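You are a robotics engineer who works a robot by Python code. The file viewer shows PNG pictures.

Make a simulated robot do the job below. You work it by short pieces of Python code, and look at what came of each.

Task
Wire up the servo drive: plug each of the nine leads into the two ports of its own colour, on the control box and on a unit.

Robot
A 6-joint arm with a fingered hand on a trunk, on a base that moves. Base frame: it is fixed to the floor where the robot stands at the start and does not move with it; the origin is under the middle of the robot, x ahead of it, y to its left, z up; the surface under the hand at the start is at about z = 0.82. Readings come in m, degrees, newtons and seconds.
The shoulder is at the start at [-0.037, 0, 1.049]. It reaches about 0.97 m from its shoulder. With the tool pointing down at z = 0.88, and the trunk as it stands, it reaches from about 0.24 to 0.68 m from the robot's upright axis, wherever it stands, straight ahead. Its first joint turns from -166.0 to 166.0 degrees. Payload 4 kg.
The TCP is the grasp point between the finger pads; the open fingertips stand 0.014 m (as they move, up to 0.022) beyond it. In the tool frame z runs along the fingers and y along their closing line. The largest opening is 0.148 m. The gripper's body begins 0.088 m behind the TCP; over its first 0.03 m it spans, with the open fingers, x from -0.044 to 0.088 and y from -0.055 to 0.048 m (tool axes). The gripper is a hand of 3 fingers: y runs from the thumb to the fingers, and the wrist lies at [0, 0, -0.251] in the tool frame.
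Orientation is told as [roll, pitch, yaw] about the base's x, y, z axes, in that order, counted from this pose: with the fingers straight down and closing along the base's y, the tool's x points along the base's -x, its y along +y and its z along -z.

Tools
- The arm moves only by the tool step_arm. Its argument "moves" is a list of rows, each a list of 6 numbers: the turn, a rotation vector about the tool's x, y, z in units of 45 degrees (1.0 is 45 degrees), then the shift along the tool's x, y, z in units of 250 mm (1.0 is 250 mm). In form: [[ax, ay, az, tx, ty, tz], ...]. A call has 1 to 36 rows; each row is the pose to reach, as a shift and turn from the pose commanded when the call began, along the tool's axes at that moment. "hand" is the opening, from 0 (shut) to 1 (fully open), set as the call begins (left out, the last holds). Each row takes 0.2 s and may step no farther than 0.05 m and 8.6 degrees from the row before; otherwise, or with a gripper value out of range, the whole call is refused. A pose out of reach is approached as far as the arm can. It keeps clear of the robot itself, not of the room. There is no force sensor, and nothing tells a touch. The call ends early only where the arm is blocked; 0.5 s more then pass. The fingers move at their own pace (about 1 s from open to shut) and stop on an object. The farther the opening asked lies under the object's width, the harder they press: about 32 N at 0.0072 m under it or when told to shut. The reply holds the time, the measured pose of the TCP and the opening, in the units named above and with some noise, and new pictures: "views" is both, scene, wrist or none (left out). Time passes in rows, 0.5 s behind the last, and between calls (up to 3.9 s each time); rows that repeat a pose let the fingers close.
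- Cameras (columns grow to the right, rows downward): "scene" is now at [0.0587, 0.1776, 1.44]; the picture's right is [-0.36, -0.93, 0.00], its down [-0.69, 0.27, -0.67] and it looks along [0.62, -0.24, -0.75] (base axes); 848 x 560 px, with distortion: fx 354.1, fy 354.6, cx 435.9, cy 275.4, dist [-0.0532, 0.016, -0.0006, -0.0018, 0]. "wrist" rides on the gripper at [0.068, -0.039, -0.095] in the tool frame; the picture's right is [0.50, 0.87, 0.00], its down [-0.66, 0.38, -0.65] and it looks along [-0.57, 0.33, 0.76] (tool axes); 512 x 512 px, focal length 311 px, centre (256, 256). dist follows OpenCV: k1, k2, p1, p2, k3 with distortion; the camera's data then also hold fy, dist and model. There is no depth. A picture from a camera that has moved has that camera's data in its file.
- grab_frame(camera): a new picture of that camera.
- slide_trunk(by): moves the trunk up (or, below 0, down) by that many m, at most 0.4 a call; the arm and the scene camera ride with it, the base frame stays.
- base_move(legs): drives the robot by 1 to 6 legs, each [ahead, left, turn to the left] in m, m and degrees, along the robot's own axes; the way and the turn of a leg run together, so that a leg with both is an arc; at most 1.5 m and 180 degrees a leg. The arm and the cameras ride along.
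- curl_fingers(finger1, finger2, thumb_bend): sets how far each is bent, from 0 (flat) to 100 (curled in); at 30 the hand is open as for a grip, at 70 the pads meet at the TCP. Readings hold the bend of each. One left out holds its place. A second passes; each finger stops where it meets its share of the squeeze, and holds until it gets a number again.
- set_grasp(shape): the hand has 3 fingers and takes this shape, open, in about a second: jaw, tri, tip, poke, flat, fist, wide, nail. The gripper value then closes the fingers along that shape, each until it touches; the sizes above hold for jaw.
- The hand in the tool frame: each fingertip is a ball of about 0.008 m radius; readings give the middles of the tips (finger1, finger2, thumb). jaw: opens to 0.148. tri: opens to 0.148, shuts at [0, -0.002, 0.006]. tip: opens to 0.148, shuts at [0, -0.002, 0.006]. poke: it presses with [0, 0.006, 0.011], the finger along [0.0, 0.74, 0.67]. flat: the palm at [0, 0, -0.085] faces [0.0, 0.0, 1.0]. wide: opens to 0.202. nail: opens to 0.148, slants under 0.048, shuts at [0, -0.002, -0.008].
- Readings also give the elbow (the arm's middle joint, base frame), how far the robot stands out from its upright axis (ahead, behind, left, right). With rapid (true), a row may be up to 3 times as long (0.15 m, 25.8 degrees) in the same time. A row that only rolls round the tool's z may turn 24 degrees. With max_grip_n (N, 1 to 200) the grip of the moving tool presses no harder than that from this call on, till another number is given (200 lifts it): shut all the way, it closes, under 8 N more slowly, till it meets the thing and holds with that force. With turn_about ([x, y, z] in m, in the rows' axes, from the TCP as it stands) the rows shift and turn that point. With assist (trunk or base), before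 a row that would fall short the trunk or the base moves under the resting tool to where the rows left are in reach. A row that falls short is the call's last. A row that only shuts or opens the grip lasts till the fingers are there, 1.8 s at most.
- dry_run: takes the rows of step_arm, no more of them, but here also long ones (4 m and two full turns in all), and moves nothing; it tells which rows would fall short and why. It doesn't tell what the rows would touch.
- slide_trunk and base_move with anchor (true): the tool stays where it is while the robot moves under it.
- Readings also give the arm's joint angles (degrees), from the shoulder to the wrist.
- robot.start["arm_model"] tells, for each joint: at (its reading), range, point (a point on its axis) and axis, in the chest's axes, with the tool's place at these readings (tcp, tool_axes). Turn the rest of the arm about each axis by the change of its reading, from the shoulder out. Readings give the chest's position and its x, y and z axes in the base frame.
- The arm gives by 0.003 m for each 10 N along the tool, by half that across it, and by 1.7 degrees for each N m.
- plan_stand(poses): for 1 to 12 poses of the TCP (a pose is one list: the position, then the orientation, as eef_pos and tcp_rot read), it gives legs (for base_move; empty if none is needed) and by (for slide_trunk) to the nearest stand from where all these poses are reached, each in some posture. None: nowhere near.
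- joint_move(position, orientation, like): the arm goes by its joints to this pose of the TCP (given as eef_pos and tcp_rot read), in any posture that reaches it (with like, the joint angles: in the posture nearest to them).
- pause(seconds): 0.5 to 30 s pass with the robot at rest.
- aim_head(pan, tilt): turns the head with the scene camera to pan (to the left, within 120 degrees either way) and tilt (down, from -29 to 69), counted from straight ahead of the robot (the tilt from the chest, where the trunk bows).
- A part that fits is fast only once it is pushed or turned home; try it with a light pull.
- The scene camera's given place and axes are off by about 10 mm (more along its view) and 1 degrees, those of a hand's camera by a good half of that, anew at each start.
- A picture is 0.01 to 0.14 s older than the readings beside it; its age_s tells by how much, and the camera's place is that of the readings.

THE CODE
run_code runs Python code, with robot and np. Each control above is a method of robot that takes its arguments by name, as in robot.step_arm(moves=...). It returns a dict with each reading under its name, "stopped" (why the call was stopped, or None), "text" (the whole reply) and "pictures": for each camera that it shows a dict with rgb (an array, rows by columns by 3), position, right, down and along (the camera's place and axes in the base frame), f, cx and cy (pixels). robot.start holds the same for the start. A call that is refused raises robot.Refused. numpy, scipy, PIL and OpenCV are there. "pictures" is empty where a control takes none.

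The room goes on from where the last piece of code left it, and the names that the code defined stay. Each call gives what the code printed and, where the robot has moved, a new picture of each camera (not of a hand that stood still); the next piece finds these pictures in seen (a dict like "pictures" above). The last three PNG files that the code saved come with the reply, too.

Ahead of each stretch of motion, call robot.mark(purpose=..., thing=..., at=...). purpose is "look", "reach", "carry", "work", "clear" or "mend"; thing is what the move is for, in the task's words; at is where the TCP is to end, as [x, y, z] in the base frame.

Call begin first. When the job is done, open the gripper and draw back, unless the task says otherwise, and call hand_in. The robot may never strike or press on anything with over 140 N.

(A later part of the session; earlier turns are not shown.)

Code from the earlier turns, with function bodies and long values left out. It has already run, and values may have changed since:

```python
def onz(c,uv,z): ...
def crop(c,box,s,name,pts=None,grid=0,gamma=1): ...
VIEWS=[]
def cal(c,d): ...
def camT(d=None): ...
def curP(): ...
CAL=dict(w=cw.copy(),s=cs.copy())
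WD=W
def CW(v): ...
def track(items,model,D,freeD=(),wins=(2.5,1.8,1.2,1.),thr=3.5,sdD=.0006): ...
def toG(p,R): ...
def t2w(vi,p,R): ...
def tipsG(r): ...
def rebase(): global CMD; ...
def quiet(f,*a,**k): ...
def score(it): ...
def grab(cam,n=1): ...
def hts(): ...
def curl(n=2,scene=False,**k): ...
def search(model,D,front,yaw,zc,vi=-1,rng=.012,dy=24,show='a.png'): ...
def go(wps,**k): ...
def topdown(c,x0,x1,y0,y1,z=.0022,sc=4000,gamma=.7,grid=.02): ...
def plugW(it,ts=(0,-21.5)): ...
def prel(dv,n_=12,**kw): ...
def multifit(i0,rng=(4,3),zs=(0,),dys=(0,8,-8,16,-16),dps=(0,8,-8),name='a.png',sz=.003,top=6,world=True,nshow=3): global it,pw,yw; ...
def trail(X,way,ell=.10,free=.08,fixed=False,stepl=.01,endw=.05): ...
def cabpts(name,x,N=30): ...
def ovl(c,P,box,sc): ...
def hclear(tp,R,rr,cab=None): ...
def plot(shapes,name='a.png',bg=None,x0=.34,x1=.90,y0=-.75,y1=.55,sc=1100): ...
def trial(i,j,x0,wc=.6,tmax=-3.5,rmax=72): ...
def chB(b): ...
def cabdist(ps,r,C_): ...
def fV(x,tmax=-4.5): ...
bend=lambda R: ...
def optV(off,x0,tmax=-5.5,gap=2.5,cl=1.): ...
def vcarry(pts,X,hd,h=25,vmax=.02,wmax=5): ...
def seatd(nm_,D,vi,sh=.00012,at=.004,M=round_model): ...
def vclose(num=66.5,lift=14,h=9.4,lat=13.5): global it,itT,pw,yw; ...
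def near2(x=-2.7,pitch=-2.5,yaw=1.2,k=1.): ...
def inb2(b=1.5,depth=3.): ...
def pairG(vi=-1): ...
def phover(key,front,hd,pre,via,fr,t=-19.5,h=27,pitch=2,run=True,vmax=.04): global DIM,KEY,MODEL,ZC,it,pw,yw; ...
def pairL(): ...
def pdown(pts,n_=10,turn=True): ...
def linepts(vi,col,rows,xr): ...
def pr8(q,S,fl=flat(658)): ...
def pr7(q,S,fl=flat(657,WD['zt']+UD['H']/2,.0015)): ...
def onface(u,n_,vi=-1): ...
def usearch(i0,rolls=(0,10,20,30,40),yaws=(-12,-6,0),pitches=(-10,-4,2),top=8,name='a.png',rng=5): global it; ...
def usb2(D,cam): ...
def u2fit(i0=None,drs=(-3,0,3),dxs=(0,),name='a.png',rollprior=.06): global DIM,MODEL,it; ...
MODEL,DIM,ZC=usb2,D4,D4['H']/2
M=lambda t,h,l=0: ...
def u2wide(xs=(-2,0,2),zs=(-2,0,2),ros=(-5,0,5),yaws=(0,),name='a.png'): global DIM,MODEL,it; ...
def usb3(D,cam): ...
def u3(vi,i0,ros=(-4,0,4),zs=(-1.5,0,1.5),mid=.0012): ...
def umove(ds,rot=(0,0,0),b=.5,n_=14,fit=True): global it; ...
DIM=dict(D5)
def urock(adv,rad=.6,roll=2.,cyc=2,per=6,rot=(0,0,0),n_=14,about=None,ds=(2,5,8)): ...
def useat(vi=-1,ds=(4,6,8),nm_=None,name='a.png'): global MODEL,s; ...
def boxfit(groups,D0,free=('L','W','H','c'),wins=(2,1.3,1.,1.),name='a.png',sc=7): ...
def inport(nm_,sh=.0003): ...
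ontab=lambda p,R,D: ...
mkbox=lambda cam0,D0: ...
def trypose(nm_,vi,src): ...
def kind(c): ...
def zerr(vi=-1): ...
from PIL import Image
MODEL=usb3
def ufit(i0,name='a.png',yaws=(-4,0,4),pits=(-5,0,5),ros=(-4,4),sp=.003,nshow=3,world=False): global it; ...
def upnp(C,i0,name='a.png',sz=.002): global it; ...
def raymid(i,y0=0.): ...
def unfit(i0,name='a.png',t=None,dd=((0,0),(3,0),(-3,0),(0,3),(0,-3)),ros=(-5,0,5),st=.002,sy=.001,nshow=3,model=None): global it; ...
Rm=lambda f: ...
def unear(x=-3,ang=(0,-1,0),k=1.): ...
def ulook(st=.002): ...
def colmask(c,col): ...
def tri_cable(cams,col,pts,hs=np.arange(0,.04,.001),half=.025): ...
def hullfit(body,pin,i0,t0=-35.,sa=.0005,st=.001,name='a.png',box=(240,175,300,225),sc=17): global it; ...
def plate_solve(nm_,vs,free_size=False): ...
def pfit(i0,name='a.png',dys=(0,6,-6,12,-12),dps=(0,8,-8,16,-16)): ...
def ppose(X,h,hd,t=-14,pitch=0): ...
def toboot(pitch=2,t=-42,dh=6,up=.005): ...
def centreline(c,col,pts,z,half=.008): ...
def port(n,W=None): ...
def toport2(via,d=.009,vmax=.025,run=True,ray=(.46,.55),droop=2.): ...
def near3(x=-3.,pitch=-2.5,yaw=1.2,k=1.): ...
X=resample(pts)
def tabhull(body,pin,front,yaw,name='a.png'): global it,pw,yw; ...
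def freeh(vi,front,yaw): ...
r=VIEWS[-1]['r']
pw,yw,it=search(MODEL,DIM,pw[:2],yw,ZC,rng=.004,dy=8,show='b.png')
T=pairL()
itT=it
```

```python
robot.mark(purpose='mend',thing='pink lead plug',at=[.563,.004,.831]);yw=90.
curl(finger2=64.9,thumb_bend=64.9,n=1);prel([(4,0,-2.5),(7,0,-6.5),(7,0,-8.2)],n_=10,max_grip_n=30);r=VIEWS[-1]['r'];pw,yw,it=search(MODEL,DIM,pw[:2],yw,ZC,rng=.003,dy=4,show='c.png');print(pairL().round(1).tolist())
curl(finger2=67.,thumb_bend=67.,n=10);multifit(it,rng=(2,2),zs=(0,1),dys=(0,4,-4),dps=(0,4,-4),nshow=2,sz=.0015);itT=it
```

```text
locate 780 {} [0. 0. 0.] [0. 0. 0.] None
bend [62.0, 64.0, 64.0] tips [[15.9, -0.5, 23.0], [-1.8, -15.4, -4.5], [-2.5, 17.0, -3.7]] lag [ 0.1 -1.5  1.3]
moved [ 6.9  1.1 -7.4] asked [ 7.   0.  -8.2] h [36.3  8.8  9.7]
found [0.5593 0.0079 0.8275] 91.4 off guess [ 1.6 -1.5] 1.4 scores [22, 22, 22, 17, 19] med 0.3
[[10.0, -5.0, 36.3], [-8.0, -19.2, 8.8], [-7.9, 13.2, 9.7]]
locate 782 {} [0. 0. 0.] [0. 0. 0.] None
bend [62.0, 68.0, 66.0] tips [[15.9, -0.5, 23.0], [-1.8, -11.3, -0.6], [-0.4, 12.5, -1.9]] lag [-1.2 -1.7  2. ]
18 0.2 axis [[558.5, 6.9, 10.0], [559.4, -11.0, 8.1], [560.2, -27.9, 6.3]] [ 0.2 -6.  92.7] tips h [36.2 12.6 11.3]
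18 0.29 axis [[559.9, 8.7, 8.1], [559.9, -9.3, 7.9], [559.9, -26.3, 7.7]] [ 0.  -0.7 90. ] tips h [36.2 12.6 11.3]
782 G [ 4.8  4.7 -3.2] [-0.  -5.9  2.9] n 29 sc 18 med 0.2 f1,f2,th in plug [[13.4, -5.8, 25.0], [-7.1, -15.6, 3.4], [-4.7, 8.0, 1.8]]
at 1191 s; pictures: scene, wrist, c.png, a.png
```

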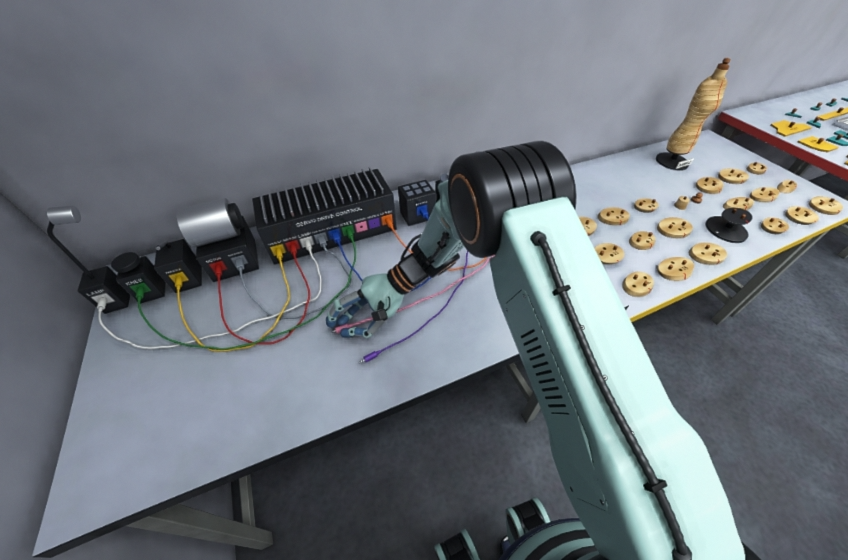

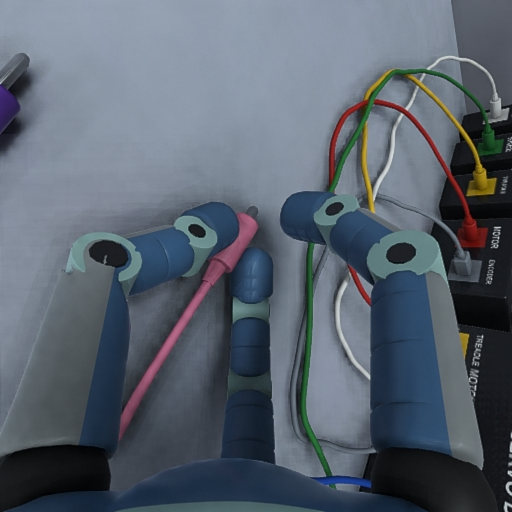

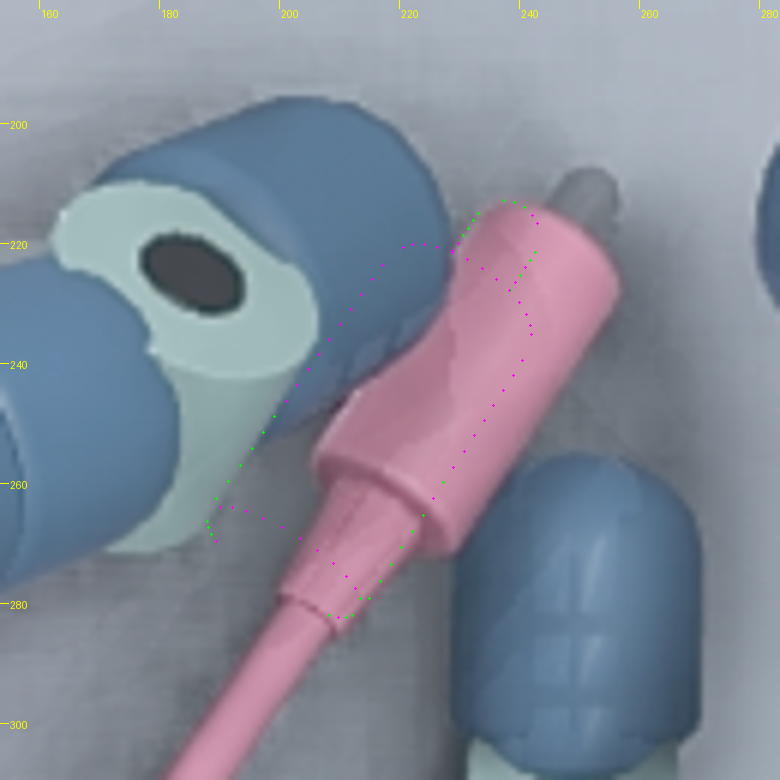

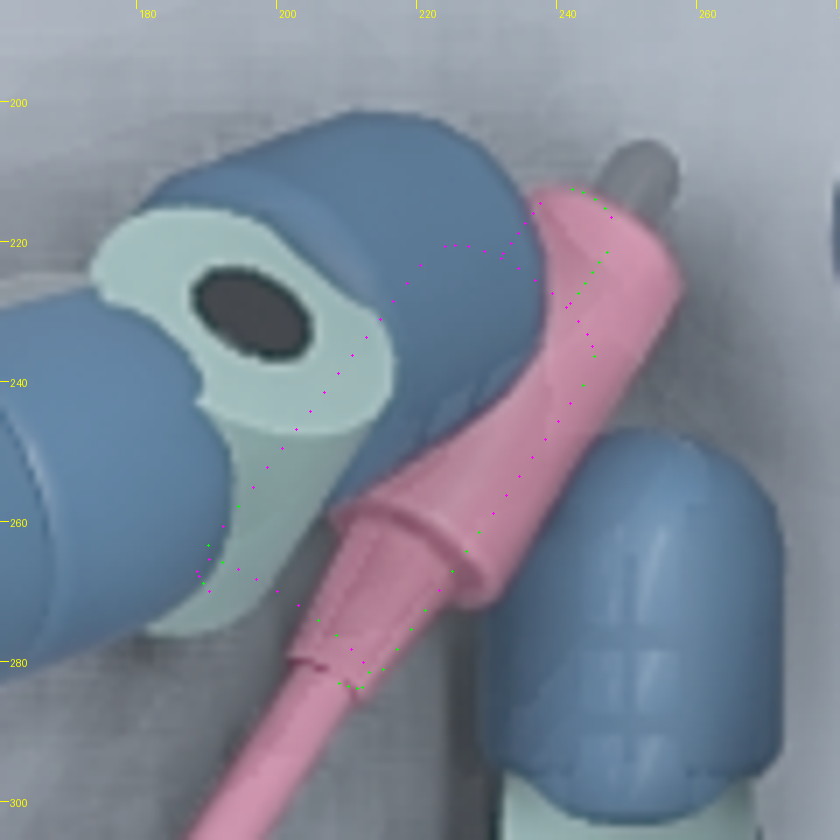

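```python
pw,yw,it=search(MODEL,DIM,np.array([.5638,.017]),90,ZC,rng=.004,dy=8,show='b.png');print(pairL().round(1).tolist());itT=it
robot.mark(purpose='carry',thing='pink lead plug',at=[.622,-.172,.838]);rebase();prel([(0,0,2),(0,0,5.5),(0,0,8)],n_=10);pfit(itT)
```

```text
found [0.5636 0.0176 0.8275] 92.8 off guess [-0.2  0.6] 2.8 scores [44, 43, 43, 43, 23] med 0.09
[[0.2, -0.3, 36.2], [-18.0, -10.0, 12.6], [-15.3, 13.7, 11.3]]
moved [-1.  -0.   5.7] asked [0 0 8] h [41.8 18.4 16.4]
43 0.16 axis [[563.0, 15.9, 13.4], [564.2, -2.0, 12.5], [565.5, -18.9, 11.7]] [-0.2 -2.8 94.1] tips h [41.8 18.4 16.4]
43 0.17 axis [[562.7, 15.7, 13.8], [563.9, -2.3, 13.1], [565.0, -19.2, 12.4]] [-0.1 -2.3 93.7] tips h [41.8 18.4 16.4]
783 G [14.8  0.4 -5.4] [-0.4 -2.8  4.3] n 53 sc 43 med 0.16 f1,f2,th in plug [[2.4, -1.1, 28.3], [-15.3, -10.9, 5.7], [-16.0, 12.5, 3.8]]
[62.0, 68.0, 66.0] [1.1, 50.1, 0.0, 89.4, -109.5, -63.1, 96.2]
at 1192 s; pictures: scene, wrist, b.png, a.png
```

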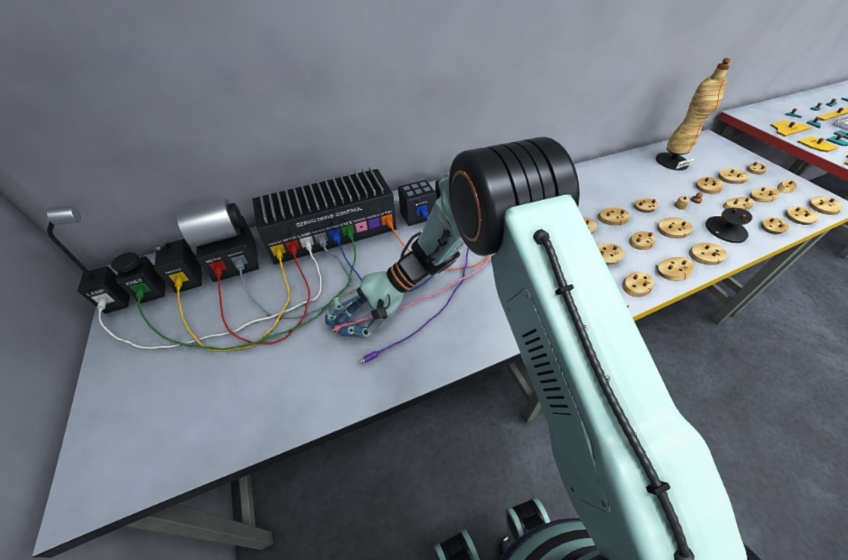

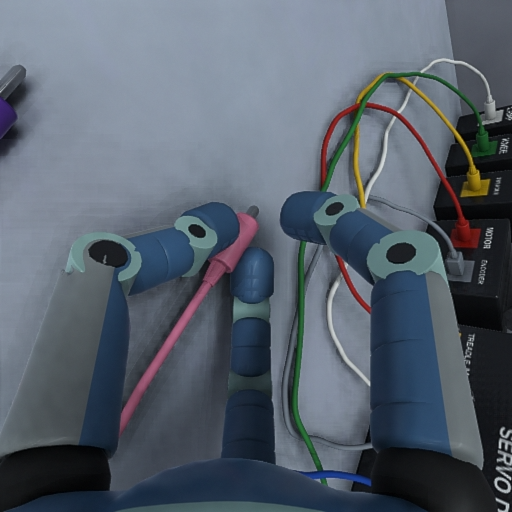

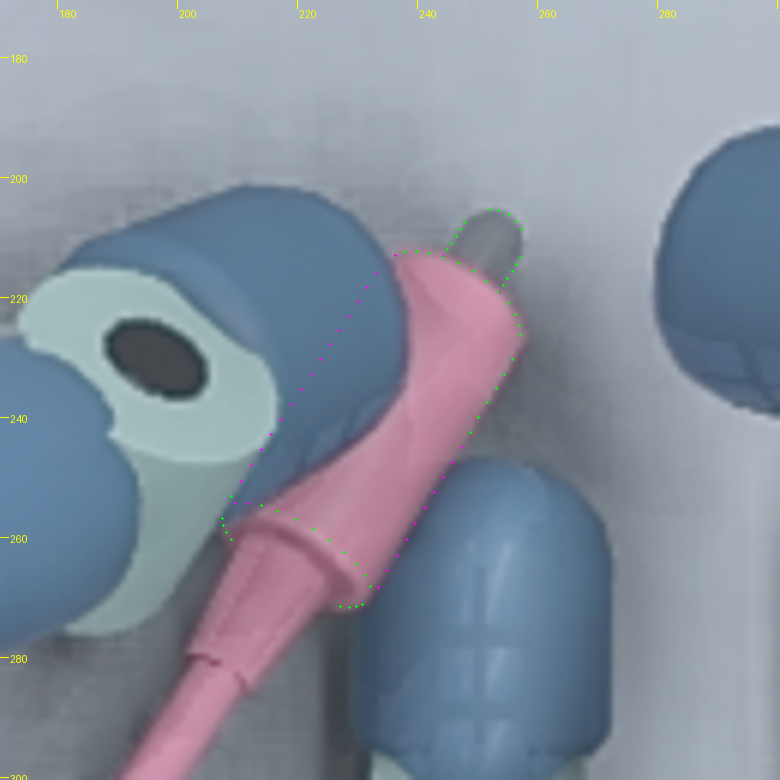

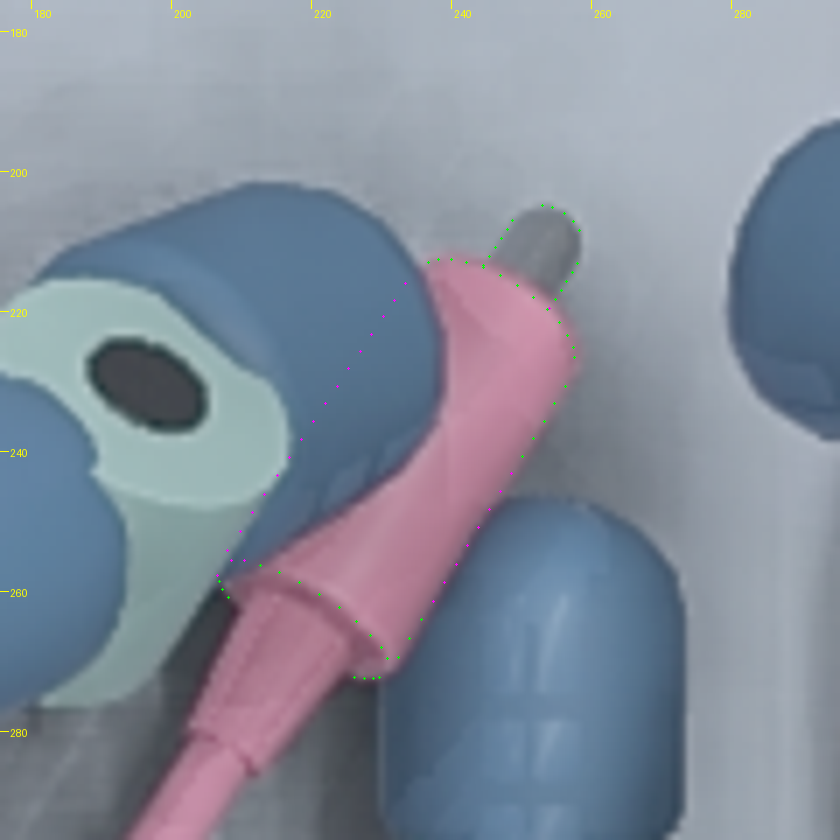

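```python
itT=it;way=[(.563,-.04),(.563,-.09),(.572,-.135),(.592,-.163),(.622,-.172)]
for ell in (.10,.12,.15):
    o=trail(X,way,ell=ell,free=.06,fixed=True);print(ell,[round(a) for a,_ in o],o[-1][1][:,0].min().round(3))
    if ell==.12: S=[x for _,x in o]
cs=cal(grab('scene',14),CAL['s']);plot(S,'b.png',bg=cs,x0=.40,x1=.90,y0=-.62,y1=.14,sc=1400)
```

```text
0.1 [41, 14, -10, -18, -13] 0.482
0.12 [89, 50, 21, 7, 10] 0.476
0.15 [79, 51, 31, 16, 18] 0.476
at 1192 s; pictures: b.png
```

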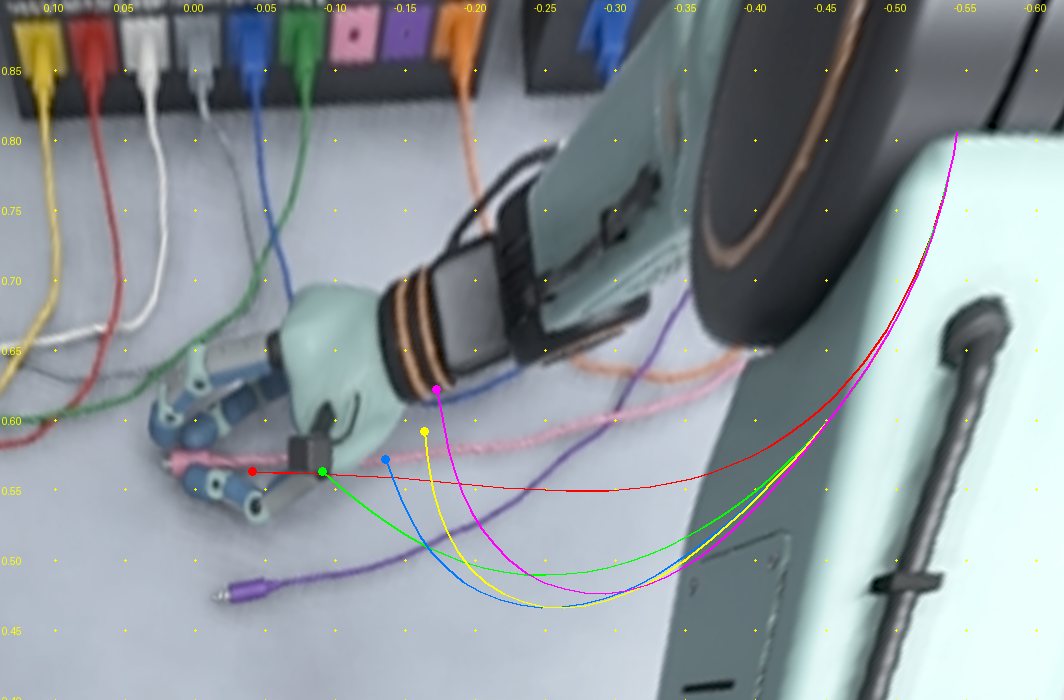

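```python
W=[ppose((x,y),h,a) for x,y,h,a in [(.563,-.04,17,73),(.563,-.09,18,50),(.572,-.135,18,28),(.594,-.163,18,15),(.622,-.170,18,12)]]
rebase();go(W,vmax=.016,wmax=5.5,n=10,scene=False,usecmd=False);pfit(itT,dys=(0,5,-5,10,-10),dps=(0,6,-6));topdown(CW(VIEWS[-1]),.54,.70,-.25,-.09,z=.0021,sc=5600,grid=.01).save('b.png')
```

```text
clearance mm: {'table': (8.8, 'thtip', 0)}
18 rows; q min [   1.   38.   90. -109.  -63.   63.] max [  7.  50. 127. -17. -47.  96.] err 0.0
locate 784 {} [0. 0. 0.] [0. 0. 0.] None
miss mm [ 1.9 -0.2  1.5] deg [-0.2 -0.3  0.2] lag [ 1.9 -0.2  1.5] bend [62.0, 68.0, 66.0] tips [[15.9, -0.5, 23.0], [0.1, -11.6, -0.4], [-2.2, 11.7, -2.5]]
44 0.18 axis [[637.0, -165.6, 21.2], [619.7, -170.3, 20.8], [603.3, -174.8, 20.3]] [-0.3 -1.5 15.3] tips h [48.7 25.3 23.1]
41 0.18 axis [[637.5, -166.0, 20.5], [620.4, -171.2, 19.0], [604.2, -176.2, 17.6]] [-0.7 -4.9 17. ] tips h [48.7 25.3 23.1]
784 G [14.7  1.  -4.5] [-0.  -1.3  3. ] n 51 sc 44 med 0.18 f1,f2,th in plug [[1.8, -1.6, 27.4], [-15.1, -11.8, 4.4], [-16.2, 11.6, 2.3]]
[62.0, 68.0, 66.0] [2.0, 38.9, 0.0, 121.4, -16.7, -47.0, 63.7]
at 1195 s; pictures: scene, wrist, a.png, b.png
```

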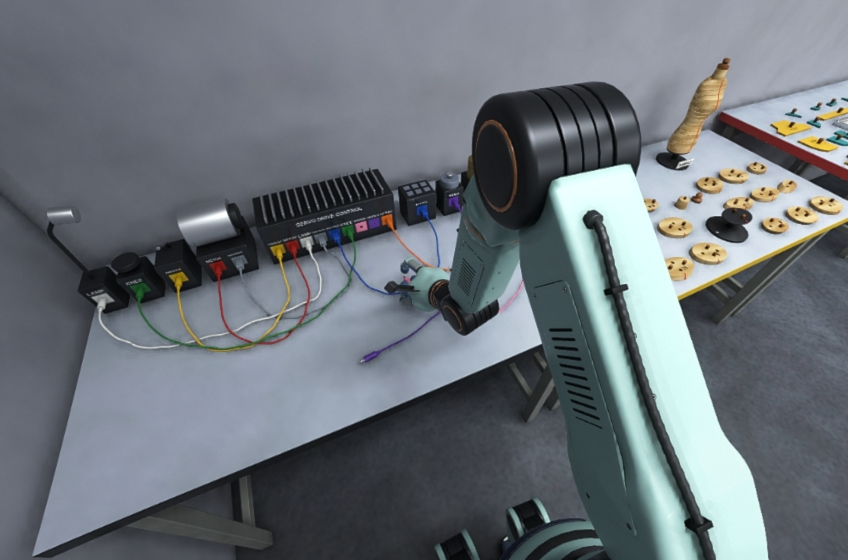

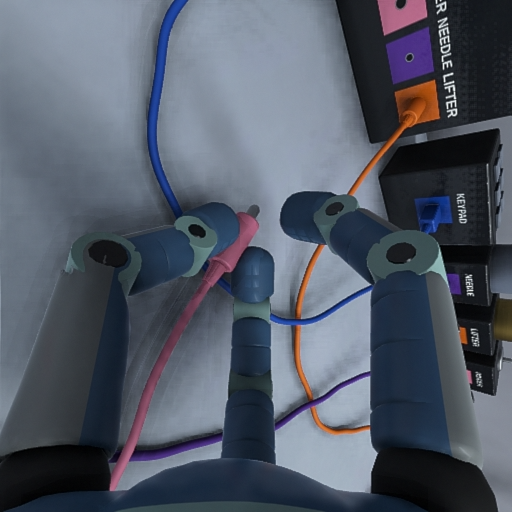

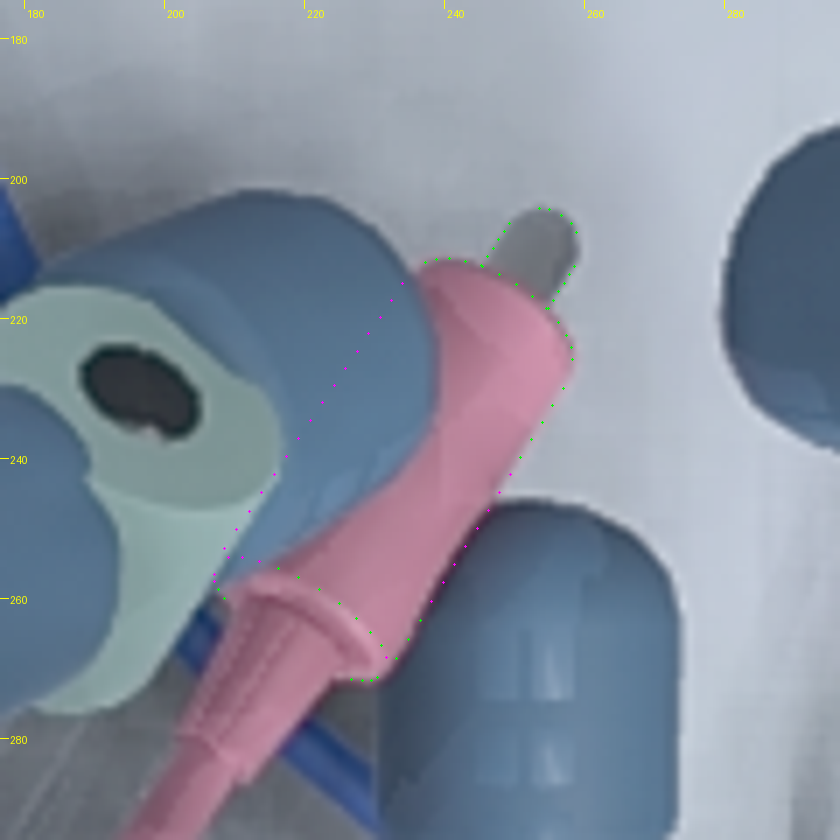

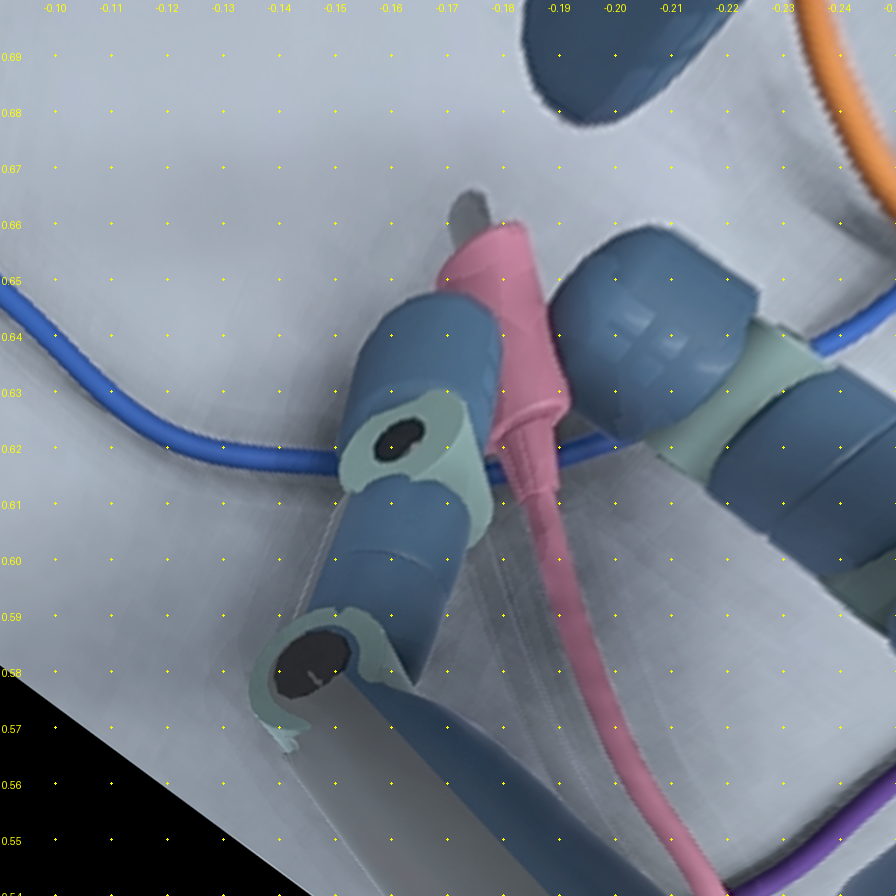

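```python
import inspect
print(curP(),hts())
plugW(it,(0,-15,-23,-35))
cs=cal(grab('scene',14),CAL['s']);topdown(cs,.42,.85,-.36,.05,z=.003,sc=2000).save('a.png')
Image.fromarray(VIEWS[-1]['w']['rgb'].astype(np.uint8)).save('b.png')
```

```text
(array([ 0.6229, -0.1697,  0.8466]), array([[ 0.3517,  0.4473,  0.8223],
       [ 0.5907, -0.7875,  0.1757],
       [ 0.7262,  0.4239, -0.5412]])) [48.7 25.3 23.1]
axis [[637.0, -165.6, 21.2], [622.6, -169.6, 20.8], [614.9, -171.7, 20.6], [603.3, -174.8, 20.3]] [-0.3 -1.5 15.3] tips h [48.7 25.3 23.1]
at 1195 s; pictures: a.png, b.png
```

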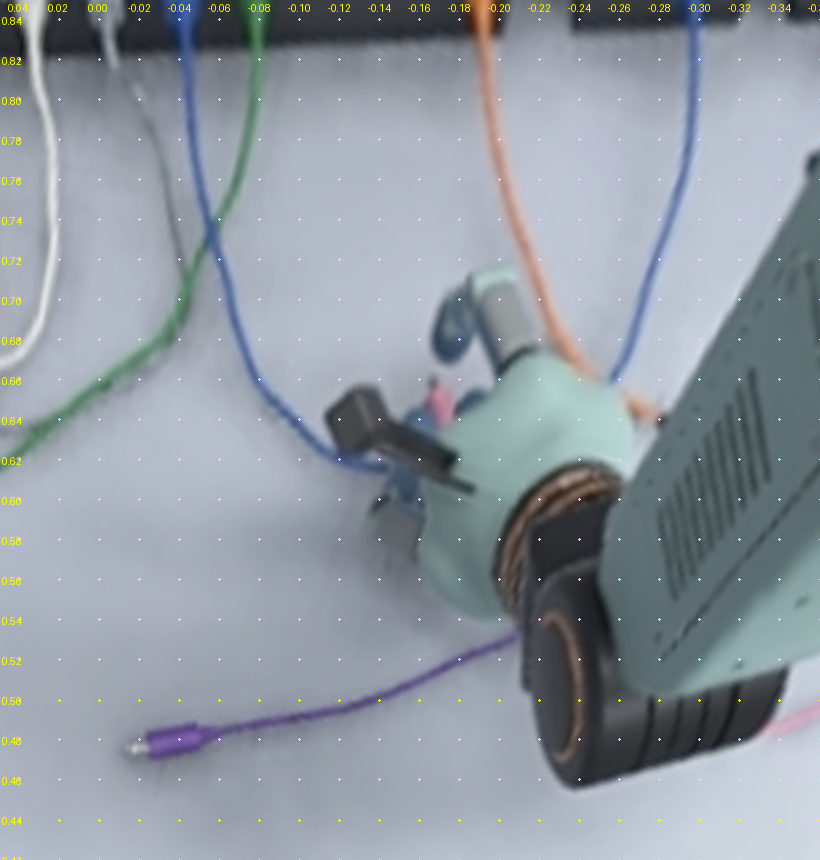

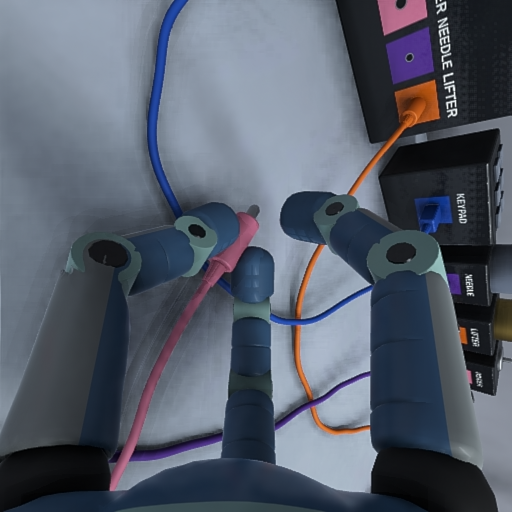

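```python
n='Cpink';ACTIVE=[n];itT=it
print(DIM)
W=[ppose((.6158,-.1715),12.3,12,t=-23)]
robot.mark(purpose='carry',thing='pink lead plug',at=[float(x) for x in W[0][0]])
rebase();go(W,vmax=.005,n=8,scene=False,usecmd=False)
pfit(itT,dys=(0,4,-4),dps=(0,5,-5))
```

```text
{'L': 0.0264, 'R': 0.0065, 'c': 0.00075, 'r': 0.00272, 'l': 0.0087, 't': 0.0015, 'b': 0.0042, 'e': 0.0027, 'k': 0.7, 'round': 1}
clearance mm: {'table': (6.8, 'thtip', 3)}
4 rows; q min [  2.  39. 121. -17. -47.  64.] max [  2.  40. 121. -16. -47.  64.] err 0.0
locate 785 {} [0. 0. 0.] [0. 0. 0.] None
miss mm [0.5 2.5 0.6] deg [ 0.1  0.1 -0.1] lag [0.5 2.5 0.6] bend [62.0, 68.0, 66.0] tips [[15.9, -0.5, 23.0], [0.1, -11.6, -0.4], [-2.2, 11.7, -2.5]]
44 0.18 axis [[637.9, -162.7, 13.6], [620.4, -167.2, 13.7], [604.0, -171.4, 13.8]] [ 0.   0.2 14.5] tips h [40.8 17.4 15.4]
44 0.19 axis [[637.9, -162.7, 13.6], [620.4, -167.2, 13.7], [604.0, -171.4, 13.8]] [ 0.2  0.2 14.5] tips h [40.8 17.4 15.4]
785 G [14.2  1.5 -4.2] [-0.   0.1  2.6] n 54 sc 44 med 0.18 f1,f2,th in plug [[1.6, -2.1, 27.2], [-14.7, -12.4, 3.7], [-15.9, 11.0, 1.7]]
[62.0, 68.0, 66.0] [1.6, 40.1, 0.0, 120.7, -15.9, -46.8, 63.7]
at 1196 s; pictures: scene, wrist, a.png
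```

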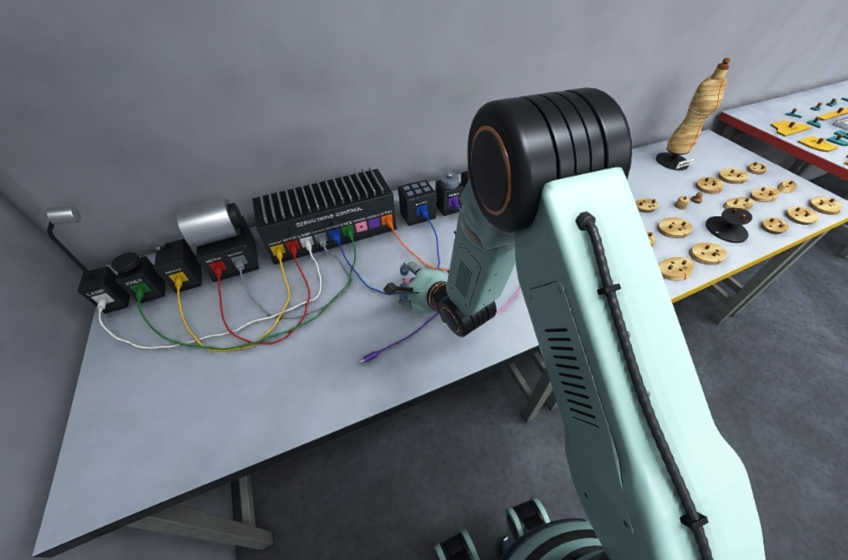

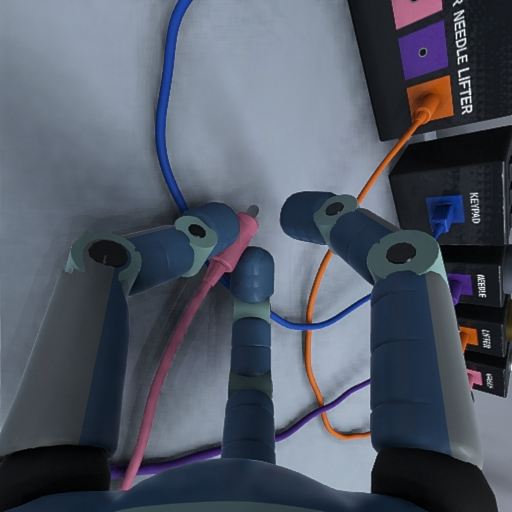

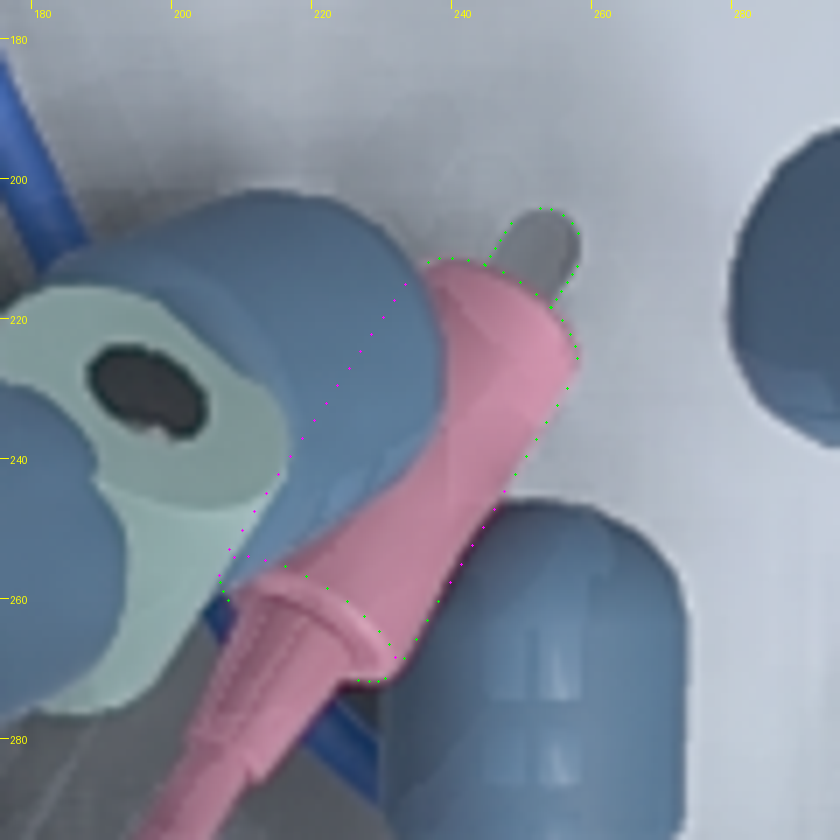

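```python
c=CW(VIEWS[-1])
p,Q=t2w(it['vi'],it['p'],it['R'])
for px in [(176,200),(207,262),(226,282),(280,324)]:
    X=onz(c,px,.821+.0021);print(px,X.round(4),((X-p)@Q*1000).round(1))
```

```text
(176, 200) [ 0.6166 -0.1386  0.8231] [-14.5  28.6 -11.6]
(207, 262) [ 0.6144 -0.1706  0.8231] [-24.7  -1.8 -11.6]
(226, 282) [ 0.618  -0.1862  0.8231] [-25.1 -17.8 -11.6]
(280, 324) [ 0.6364 -0.2358  0.8231] [-19.7 -70.4 -11.6]
at 1196 s; pictures: none, as the robot has not moved
```

```python
rebase();prel([(-1.5,0,-1.8)],n_=2)
curl(finger2=63.5,thumb_bend=63.5,n=12)
multifit(dict(it,vi=len(VIEWS)-1),rng=(3,3),zs=(0,-2),world=False,dys=(0,5,-5),dps=(0,6,12))
```

```text
moved [-0.7  0.4 -2. ] asked [-1.5  0.  -1.8] h [38.8 15.4 13.3]
locate 787 {} [0. 0. 0.] [0. 0. 0.] None
bend [62.0, 62.0, 63.0] tips [[15.9, -0.5, 23.0], [-3.4, -19.7, -5.4], [-3.7, 18.9, -5.0]] lag [ 0.2  0.8 -0. ]
64 0.19 axis [[637.0, -161.3, 7.7], [620.4, -167.9, 9.7], [604.7, -174.1, 11.6]] [ 0.3  6.5 21.6] tips h [38.9 10.5 11.1]
57 0.13 axis [[636.3, -160.6, 8.9], [619.7, -167.0, 11.0], [603.9, -173.2, 12.9]] [ 0.4  6.7 21.3] tips h [38.9 10.5 11.1]
55 0.11 axis [[636.1, -160.4, 9.1], [619.4, -166.7, 11.4], [603.7, -172.7, 13.6]] [ 1.1  7.4 20.6] tips h [38.9 10.5 11.1]
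787 G [14.8  2.2 -8.3] [0.2 6.4 9.6] n 75 sc 64 med 0.19 f1,f2,th in plug [[-2.9, -2.8, 31.2], [-21.8, -18.6, 0.5], [-15.8, 19.5, 1.5]]
at 1198 s; pictures: scene, wrist, a.png
```

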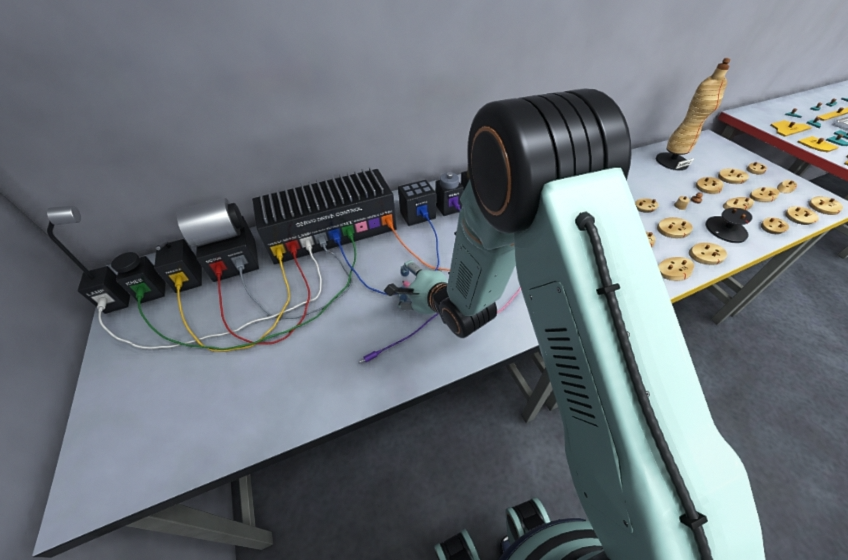

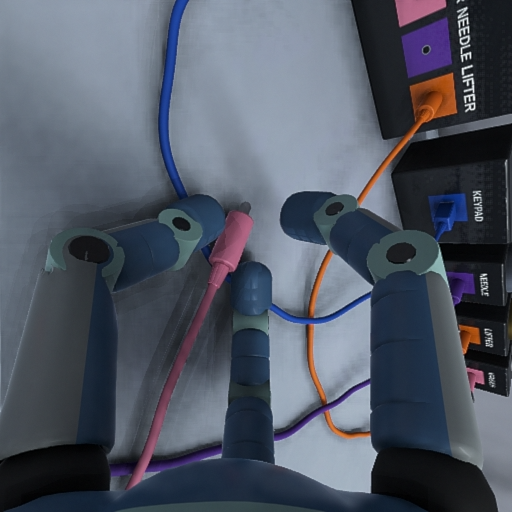

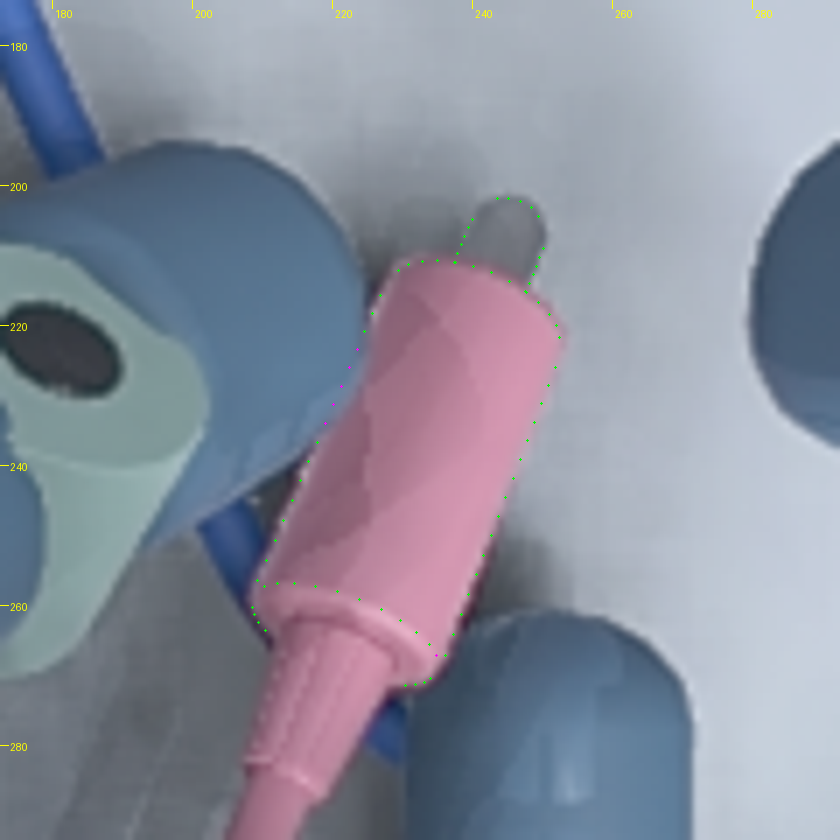

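```python
toboot(pitch=0,dh=7)
print(pairL(),hts())
```

```text
clearance mm: {'table': (4.4, 'f2tip', 0)}
miss [-1.6 -0.8 -0.1] [0.3 0.  0.1] [8.1, 39.2, 0.0, 122.9, -34.2, -50.0, 67.5] fingers [62.0, 63.0, 63.0] 0.0233 [[19.7, 12.0, 6.6], [-19.599999999999998, 11.4, 5.8999999999999995], [0.1, -20.7, 6.3]]
locate 789 {} [0. 0. 0.] [0. 0. 0.] None
bend [64.0, 67.0, 67.0] tips [[13.2, -0.9, 20.2], [-1.1, -12.3, -2.1], [-0.7, 12.4, -1.6]] lag [-1.5 -0.9  0.1]
63 0.15 axis [[637.1, -162.9, 7.0], [620.4, -169.6, 8.6], [604.7, -175.8, 10.0]] [ 0.3  4.9 21.7] tips h [41.2 18.8 19.4]
63 0.16 axis [[637.0, -162.9, 7.1], [620.4, -169.6, 8.6], [604.6, -175.8, 10.1]] [ 0.3  4.9 21.7] tips h [41.2 18.8 19.4]
61 0.14 axis [[637.2, -163.0, 6.9], [620.5, -169.6, 8.5], [604.8, -175.9, 9.9]] [ 0.3  4.9 21.7] tips h [41.2 18.8 19.4]
789 G [ 42.1  -1.4 -14. ] [0. 5. 0.] n 70 sc 63 med 0.15 f1,f2,th in plug [[-31.7, 0.5, 31.6], [-44.0, -10.9, 8.1], [-43.7, 13.8, 8.6]]
[[-28.8628   0.3772  41.2225]
 [-43.2102 -10.9196  18.8218]
 [-42.7575  13.7142  19.4486]] [41.2 18.8 19.4]
at 1201 s; pictures: scene, wrist, a.png
```

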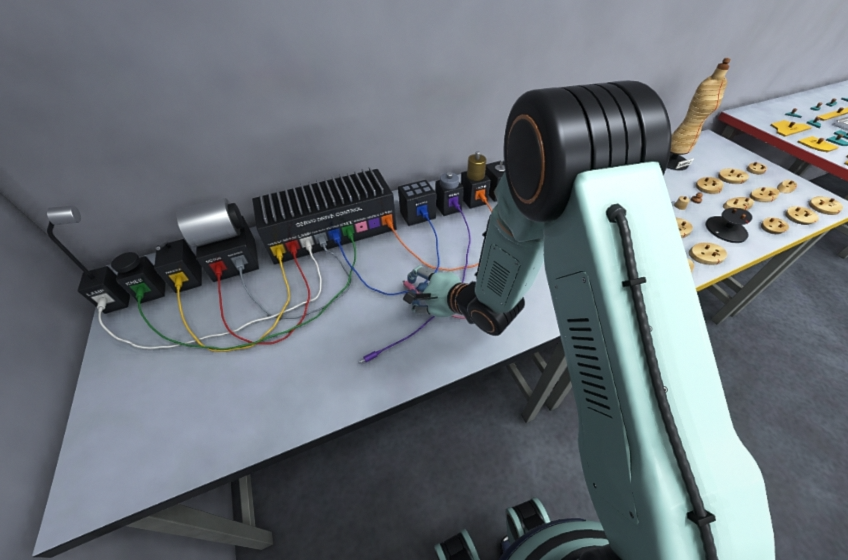

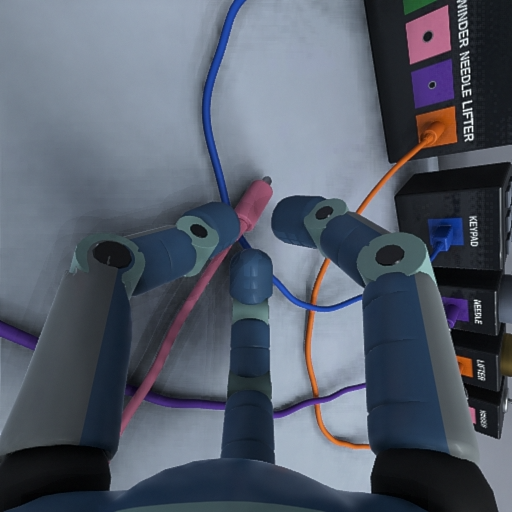

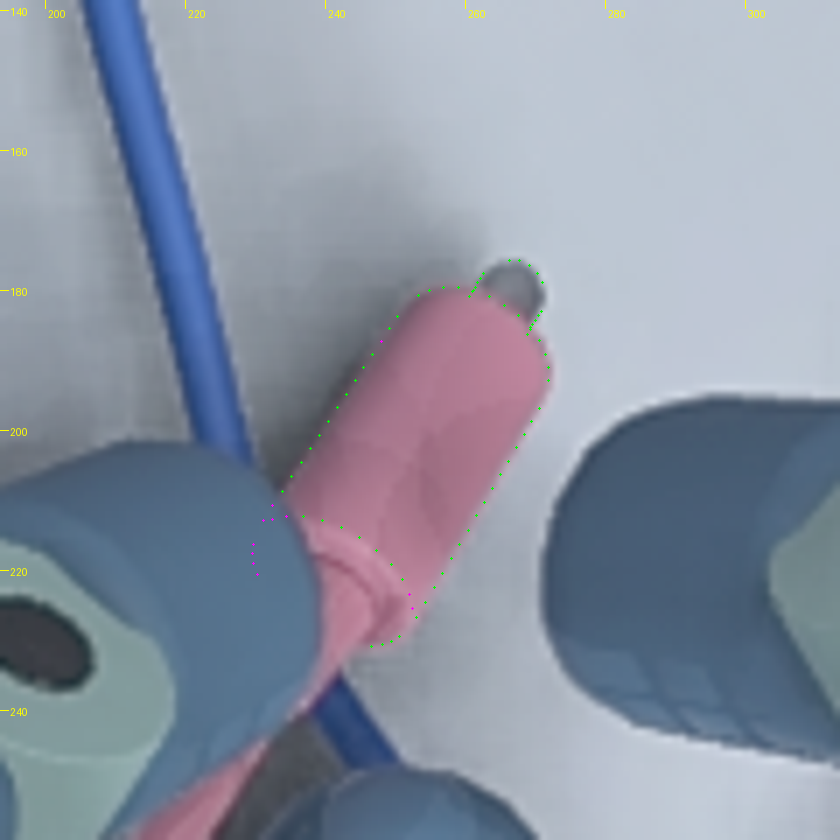

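```python
rebase();prel([(1.5,-1.0,-5),(3.2,-1.3,-10.0)])
multifit(it,rng=(3,3),zs=(0,),dys=(0,3,-3),dps=(0,3,-3),sz=.001,nshow=2)
print(pairL(),hts(),VIEWS[-1]['r']['bend'],tipsG(VIEWS[-1]['r']))
```

```text
moved [  3.4  -1.7 -10.2] asked [  3.2  -1.3 -10. ] h [31.   8.6  9.3]
56 0.18 axis [[637.7, -163.3, 6.7], [621.1, -169.9, 8.3], [605.3, -176.1, 9.7]] [ 0.3  5.  21.6] tips h [31.   8.6  9.3]
56 0.17 axis [[637.7, -163.3, 6.7], [621.1, -169.9, 8.3], [605.3, -176.1, 9.7]] [ 0.3  5.  21.6] tips h [31.   8.6  9.3]
790 G [39.2 -0.2 -4.1] [-0.1  5.  -0.1] n 67 sc 56 med 0.18 f1,f2,th in plug [[-28.0, -0.8, 21.9], [-40.3, -12.2, -1.5], [-40.0, 12.5, -1.0]]
[[-25.9281  -0.8479  31.001 ]
 [-40.2966 -12.131    8.6069]
 [-39.8766  12.5024   9.2697]] [31.   8.6  9.3] [64.0, 67.0, 67.0] [[ 13.2  -0.9  20.2]
 [ -1.1 -12.3  -2.1]
 [ -0.7  12.4  -1.6]]
at 1201 s; pictures: scene, wrist, a.png
```

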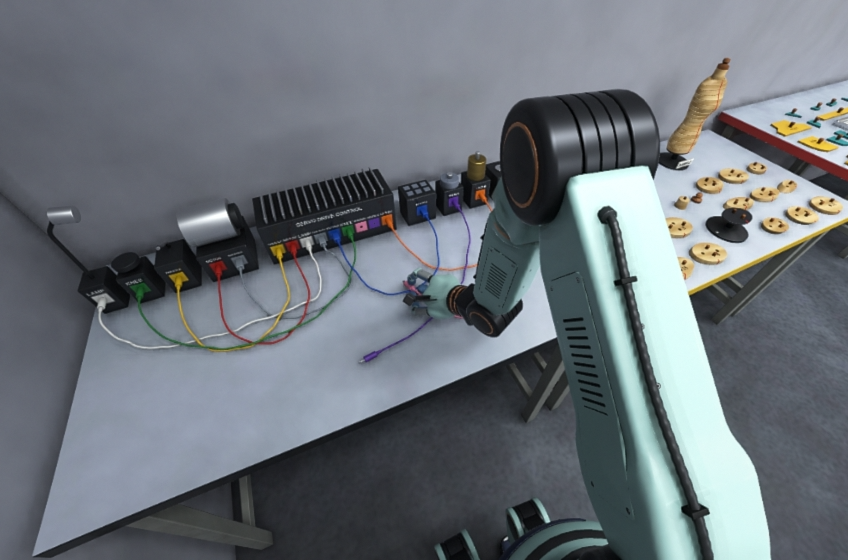

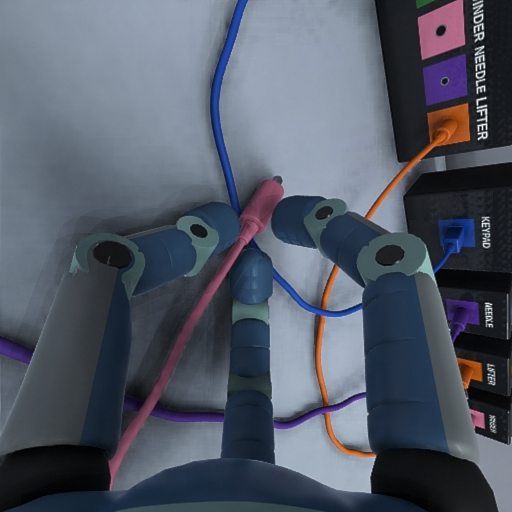

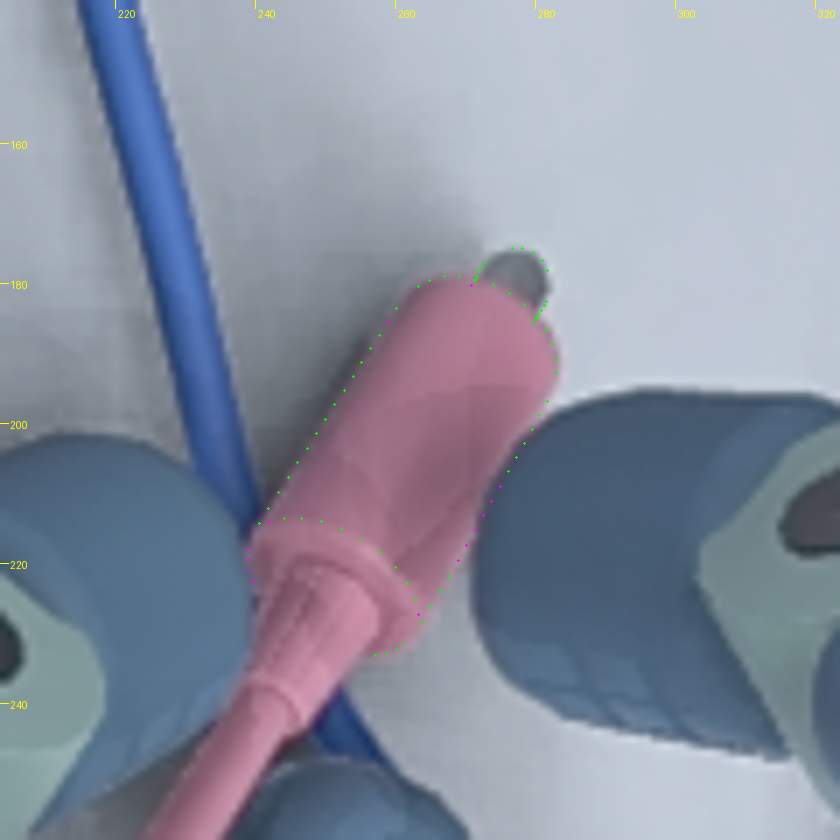

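```python
rebase();prel([(.7,0,-.4)],n_=2)
curl(finger1=70.2,finger2=70.5,thumb_bend=70.3,n=10)
crop(CW(VIEWS[-1]),(170,140,340,310),6,None,gamma=.6,grid=20).save('a.png')
print(hts())
```

```text
moved [ 0.3 -0.7 -0.5] asked [ 0.7  0.  -0.4] h [30.5  8.1  8.7]
locate 792 {} [0. 0. 0.] [0. 0. 0.] None
bend [70.0, 69.0, 70.0] tips [[6.2, -0.6, 10.4], [0.8, -7.8, 0.4], [0.8, 7.5, 0.7]] lag [-0.1 -0.9 -0.1]
[20.7 10.7 11. ]
at 1203 s; pictures: scene, wrist, a.png
```

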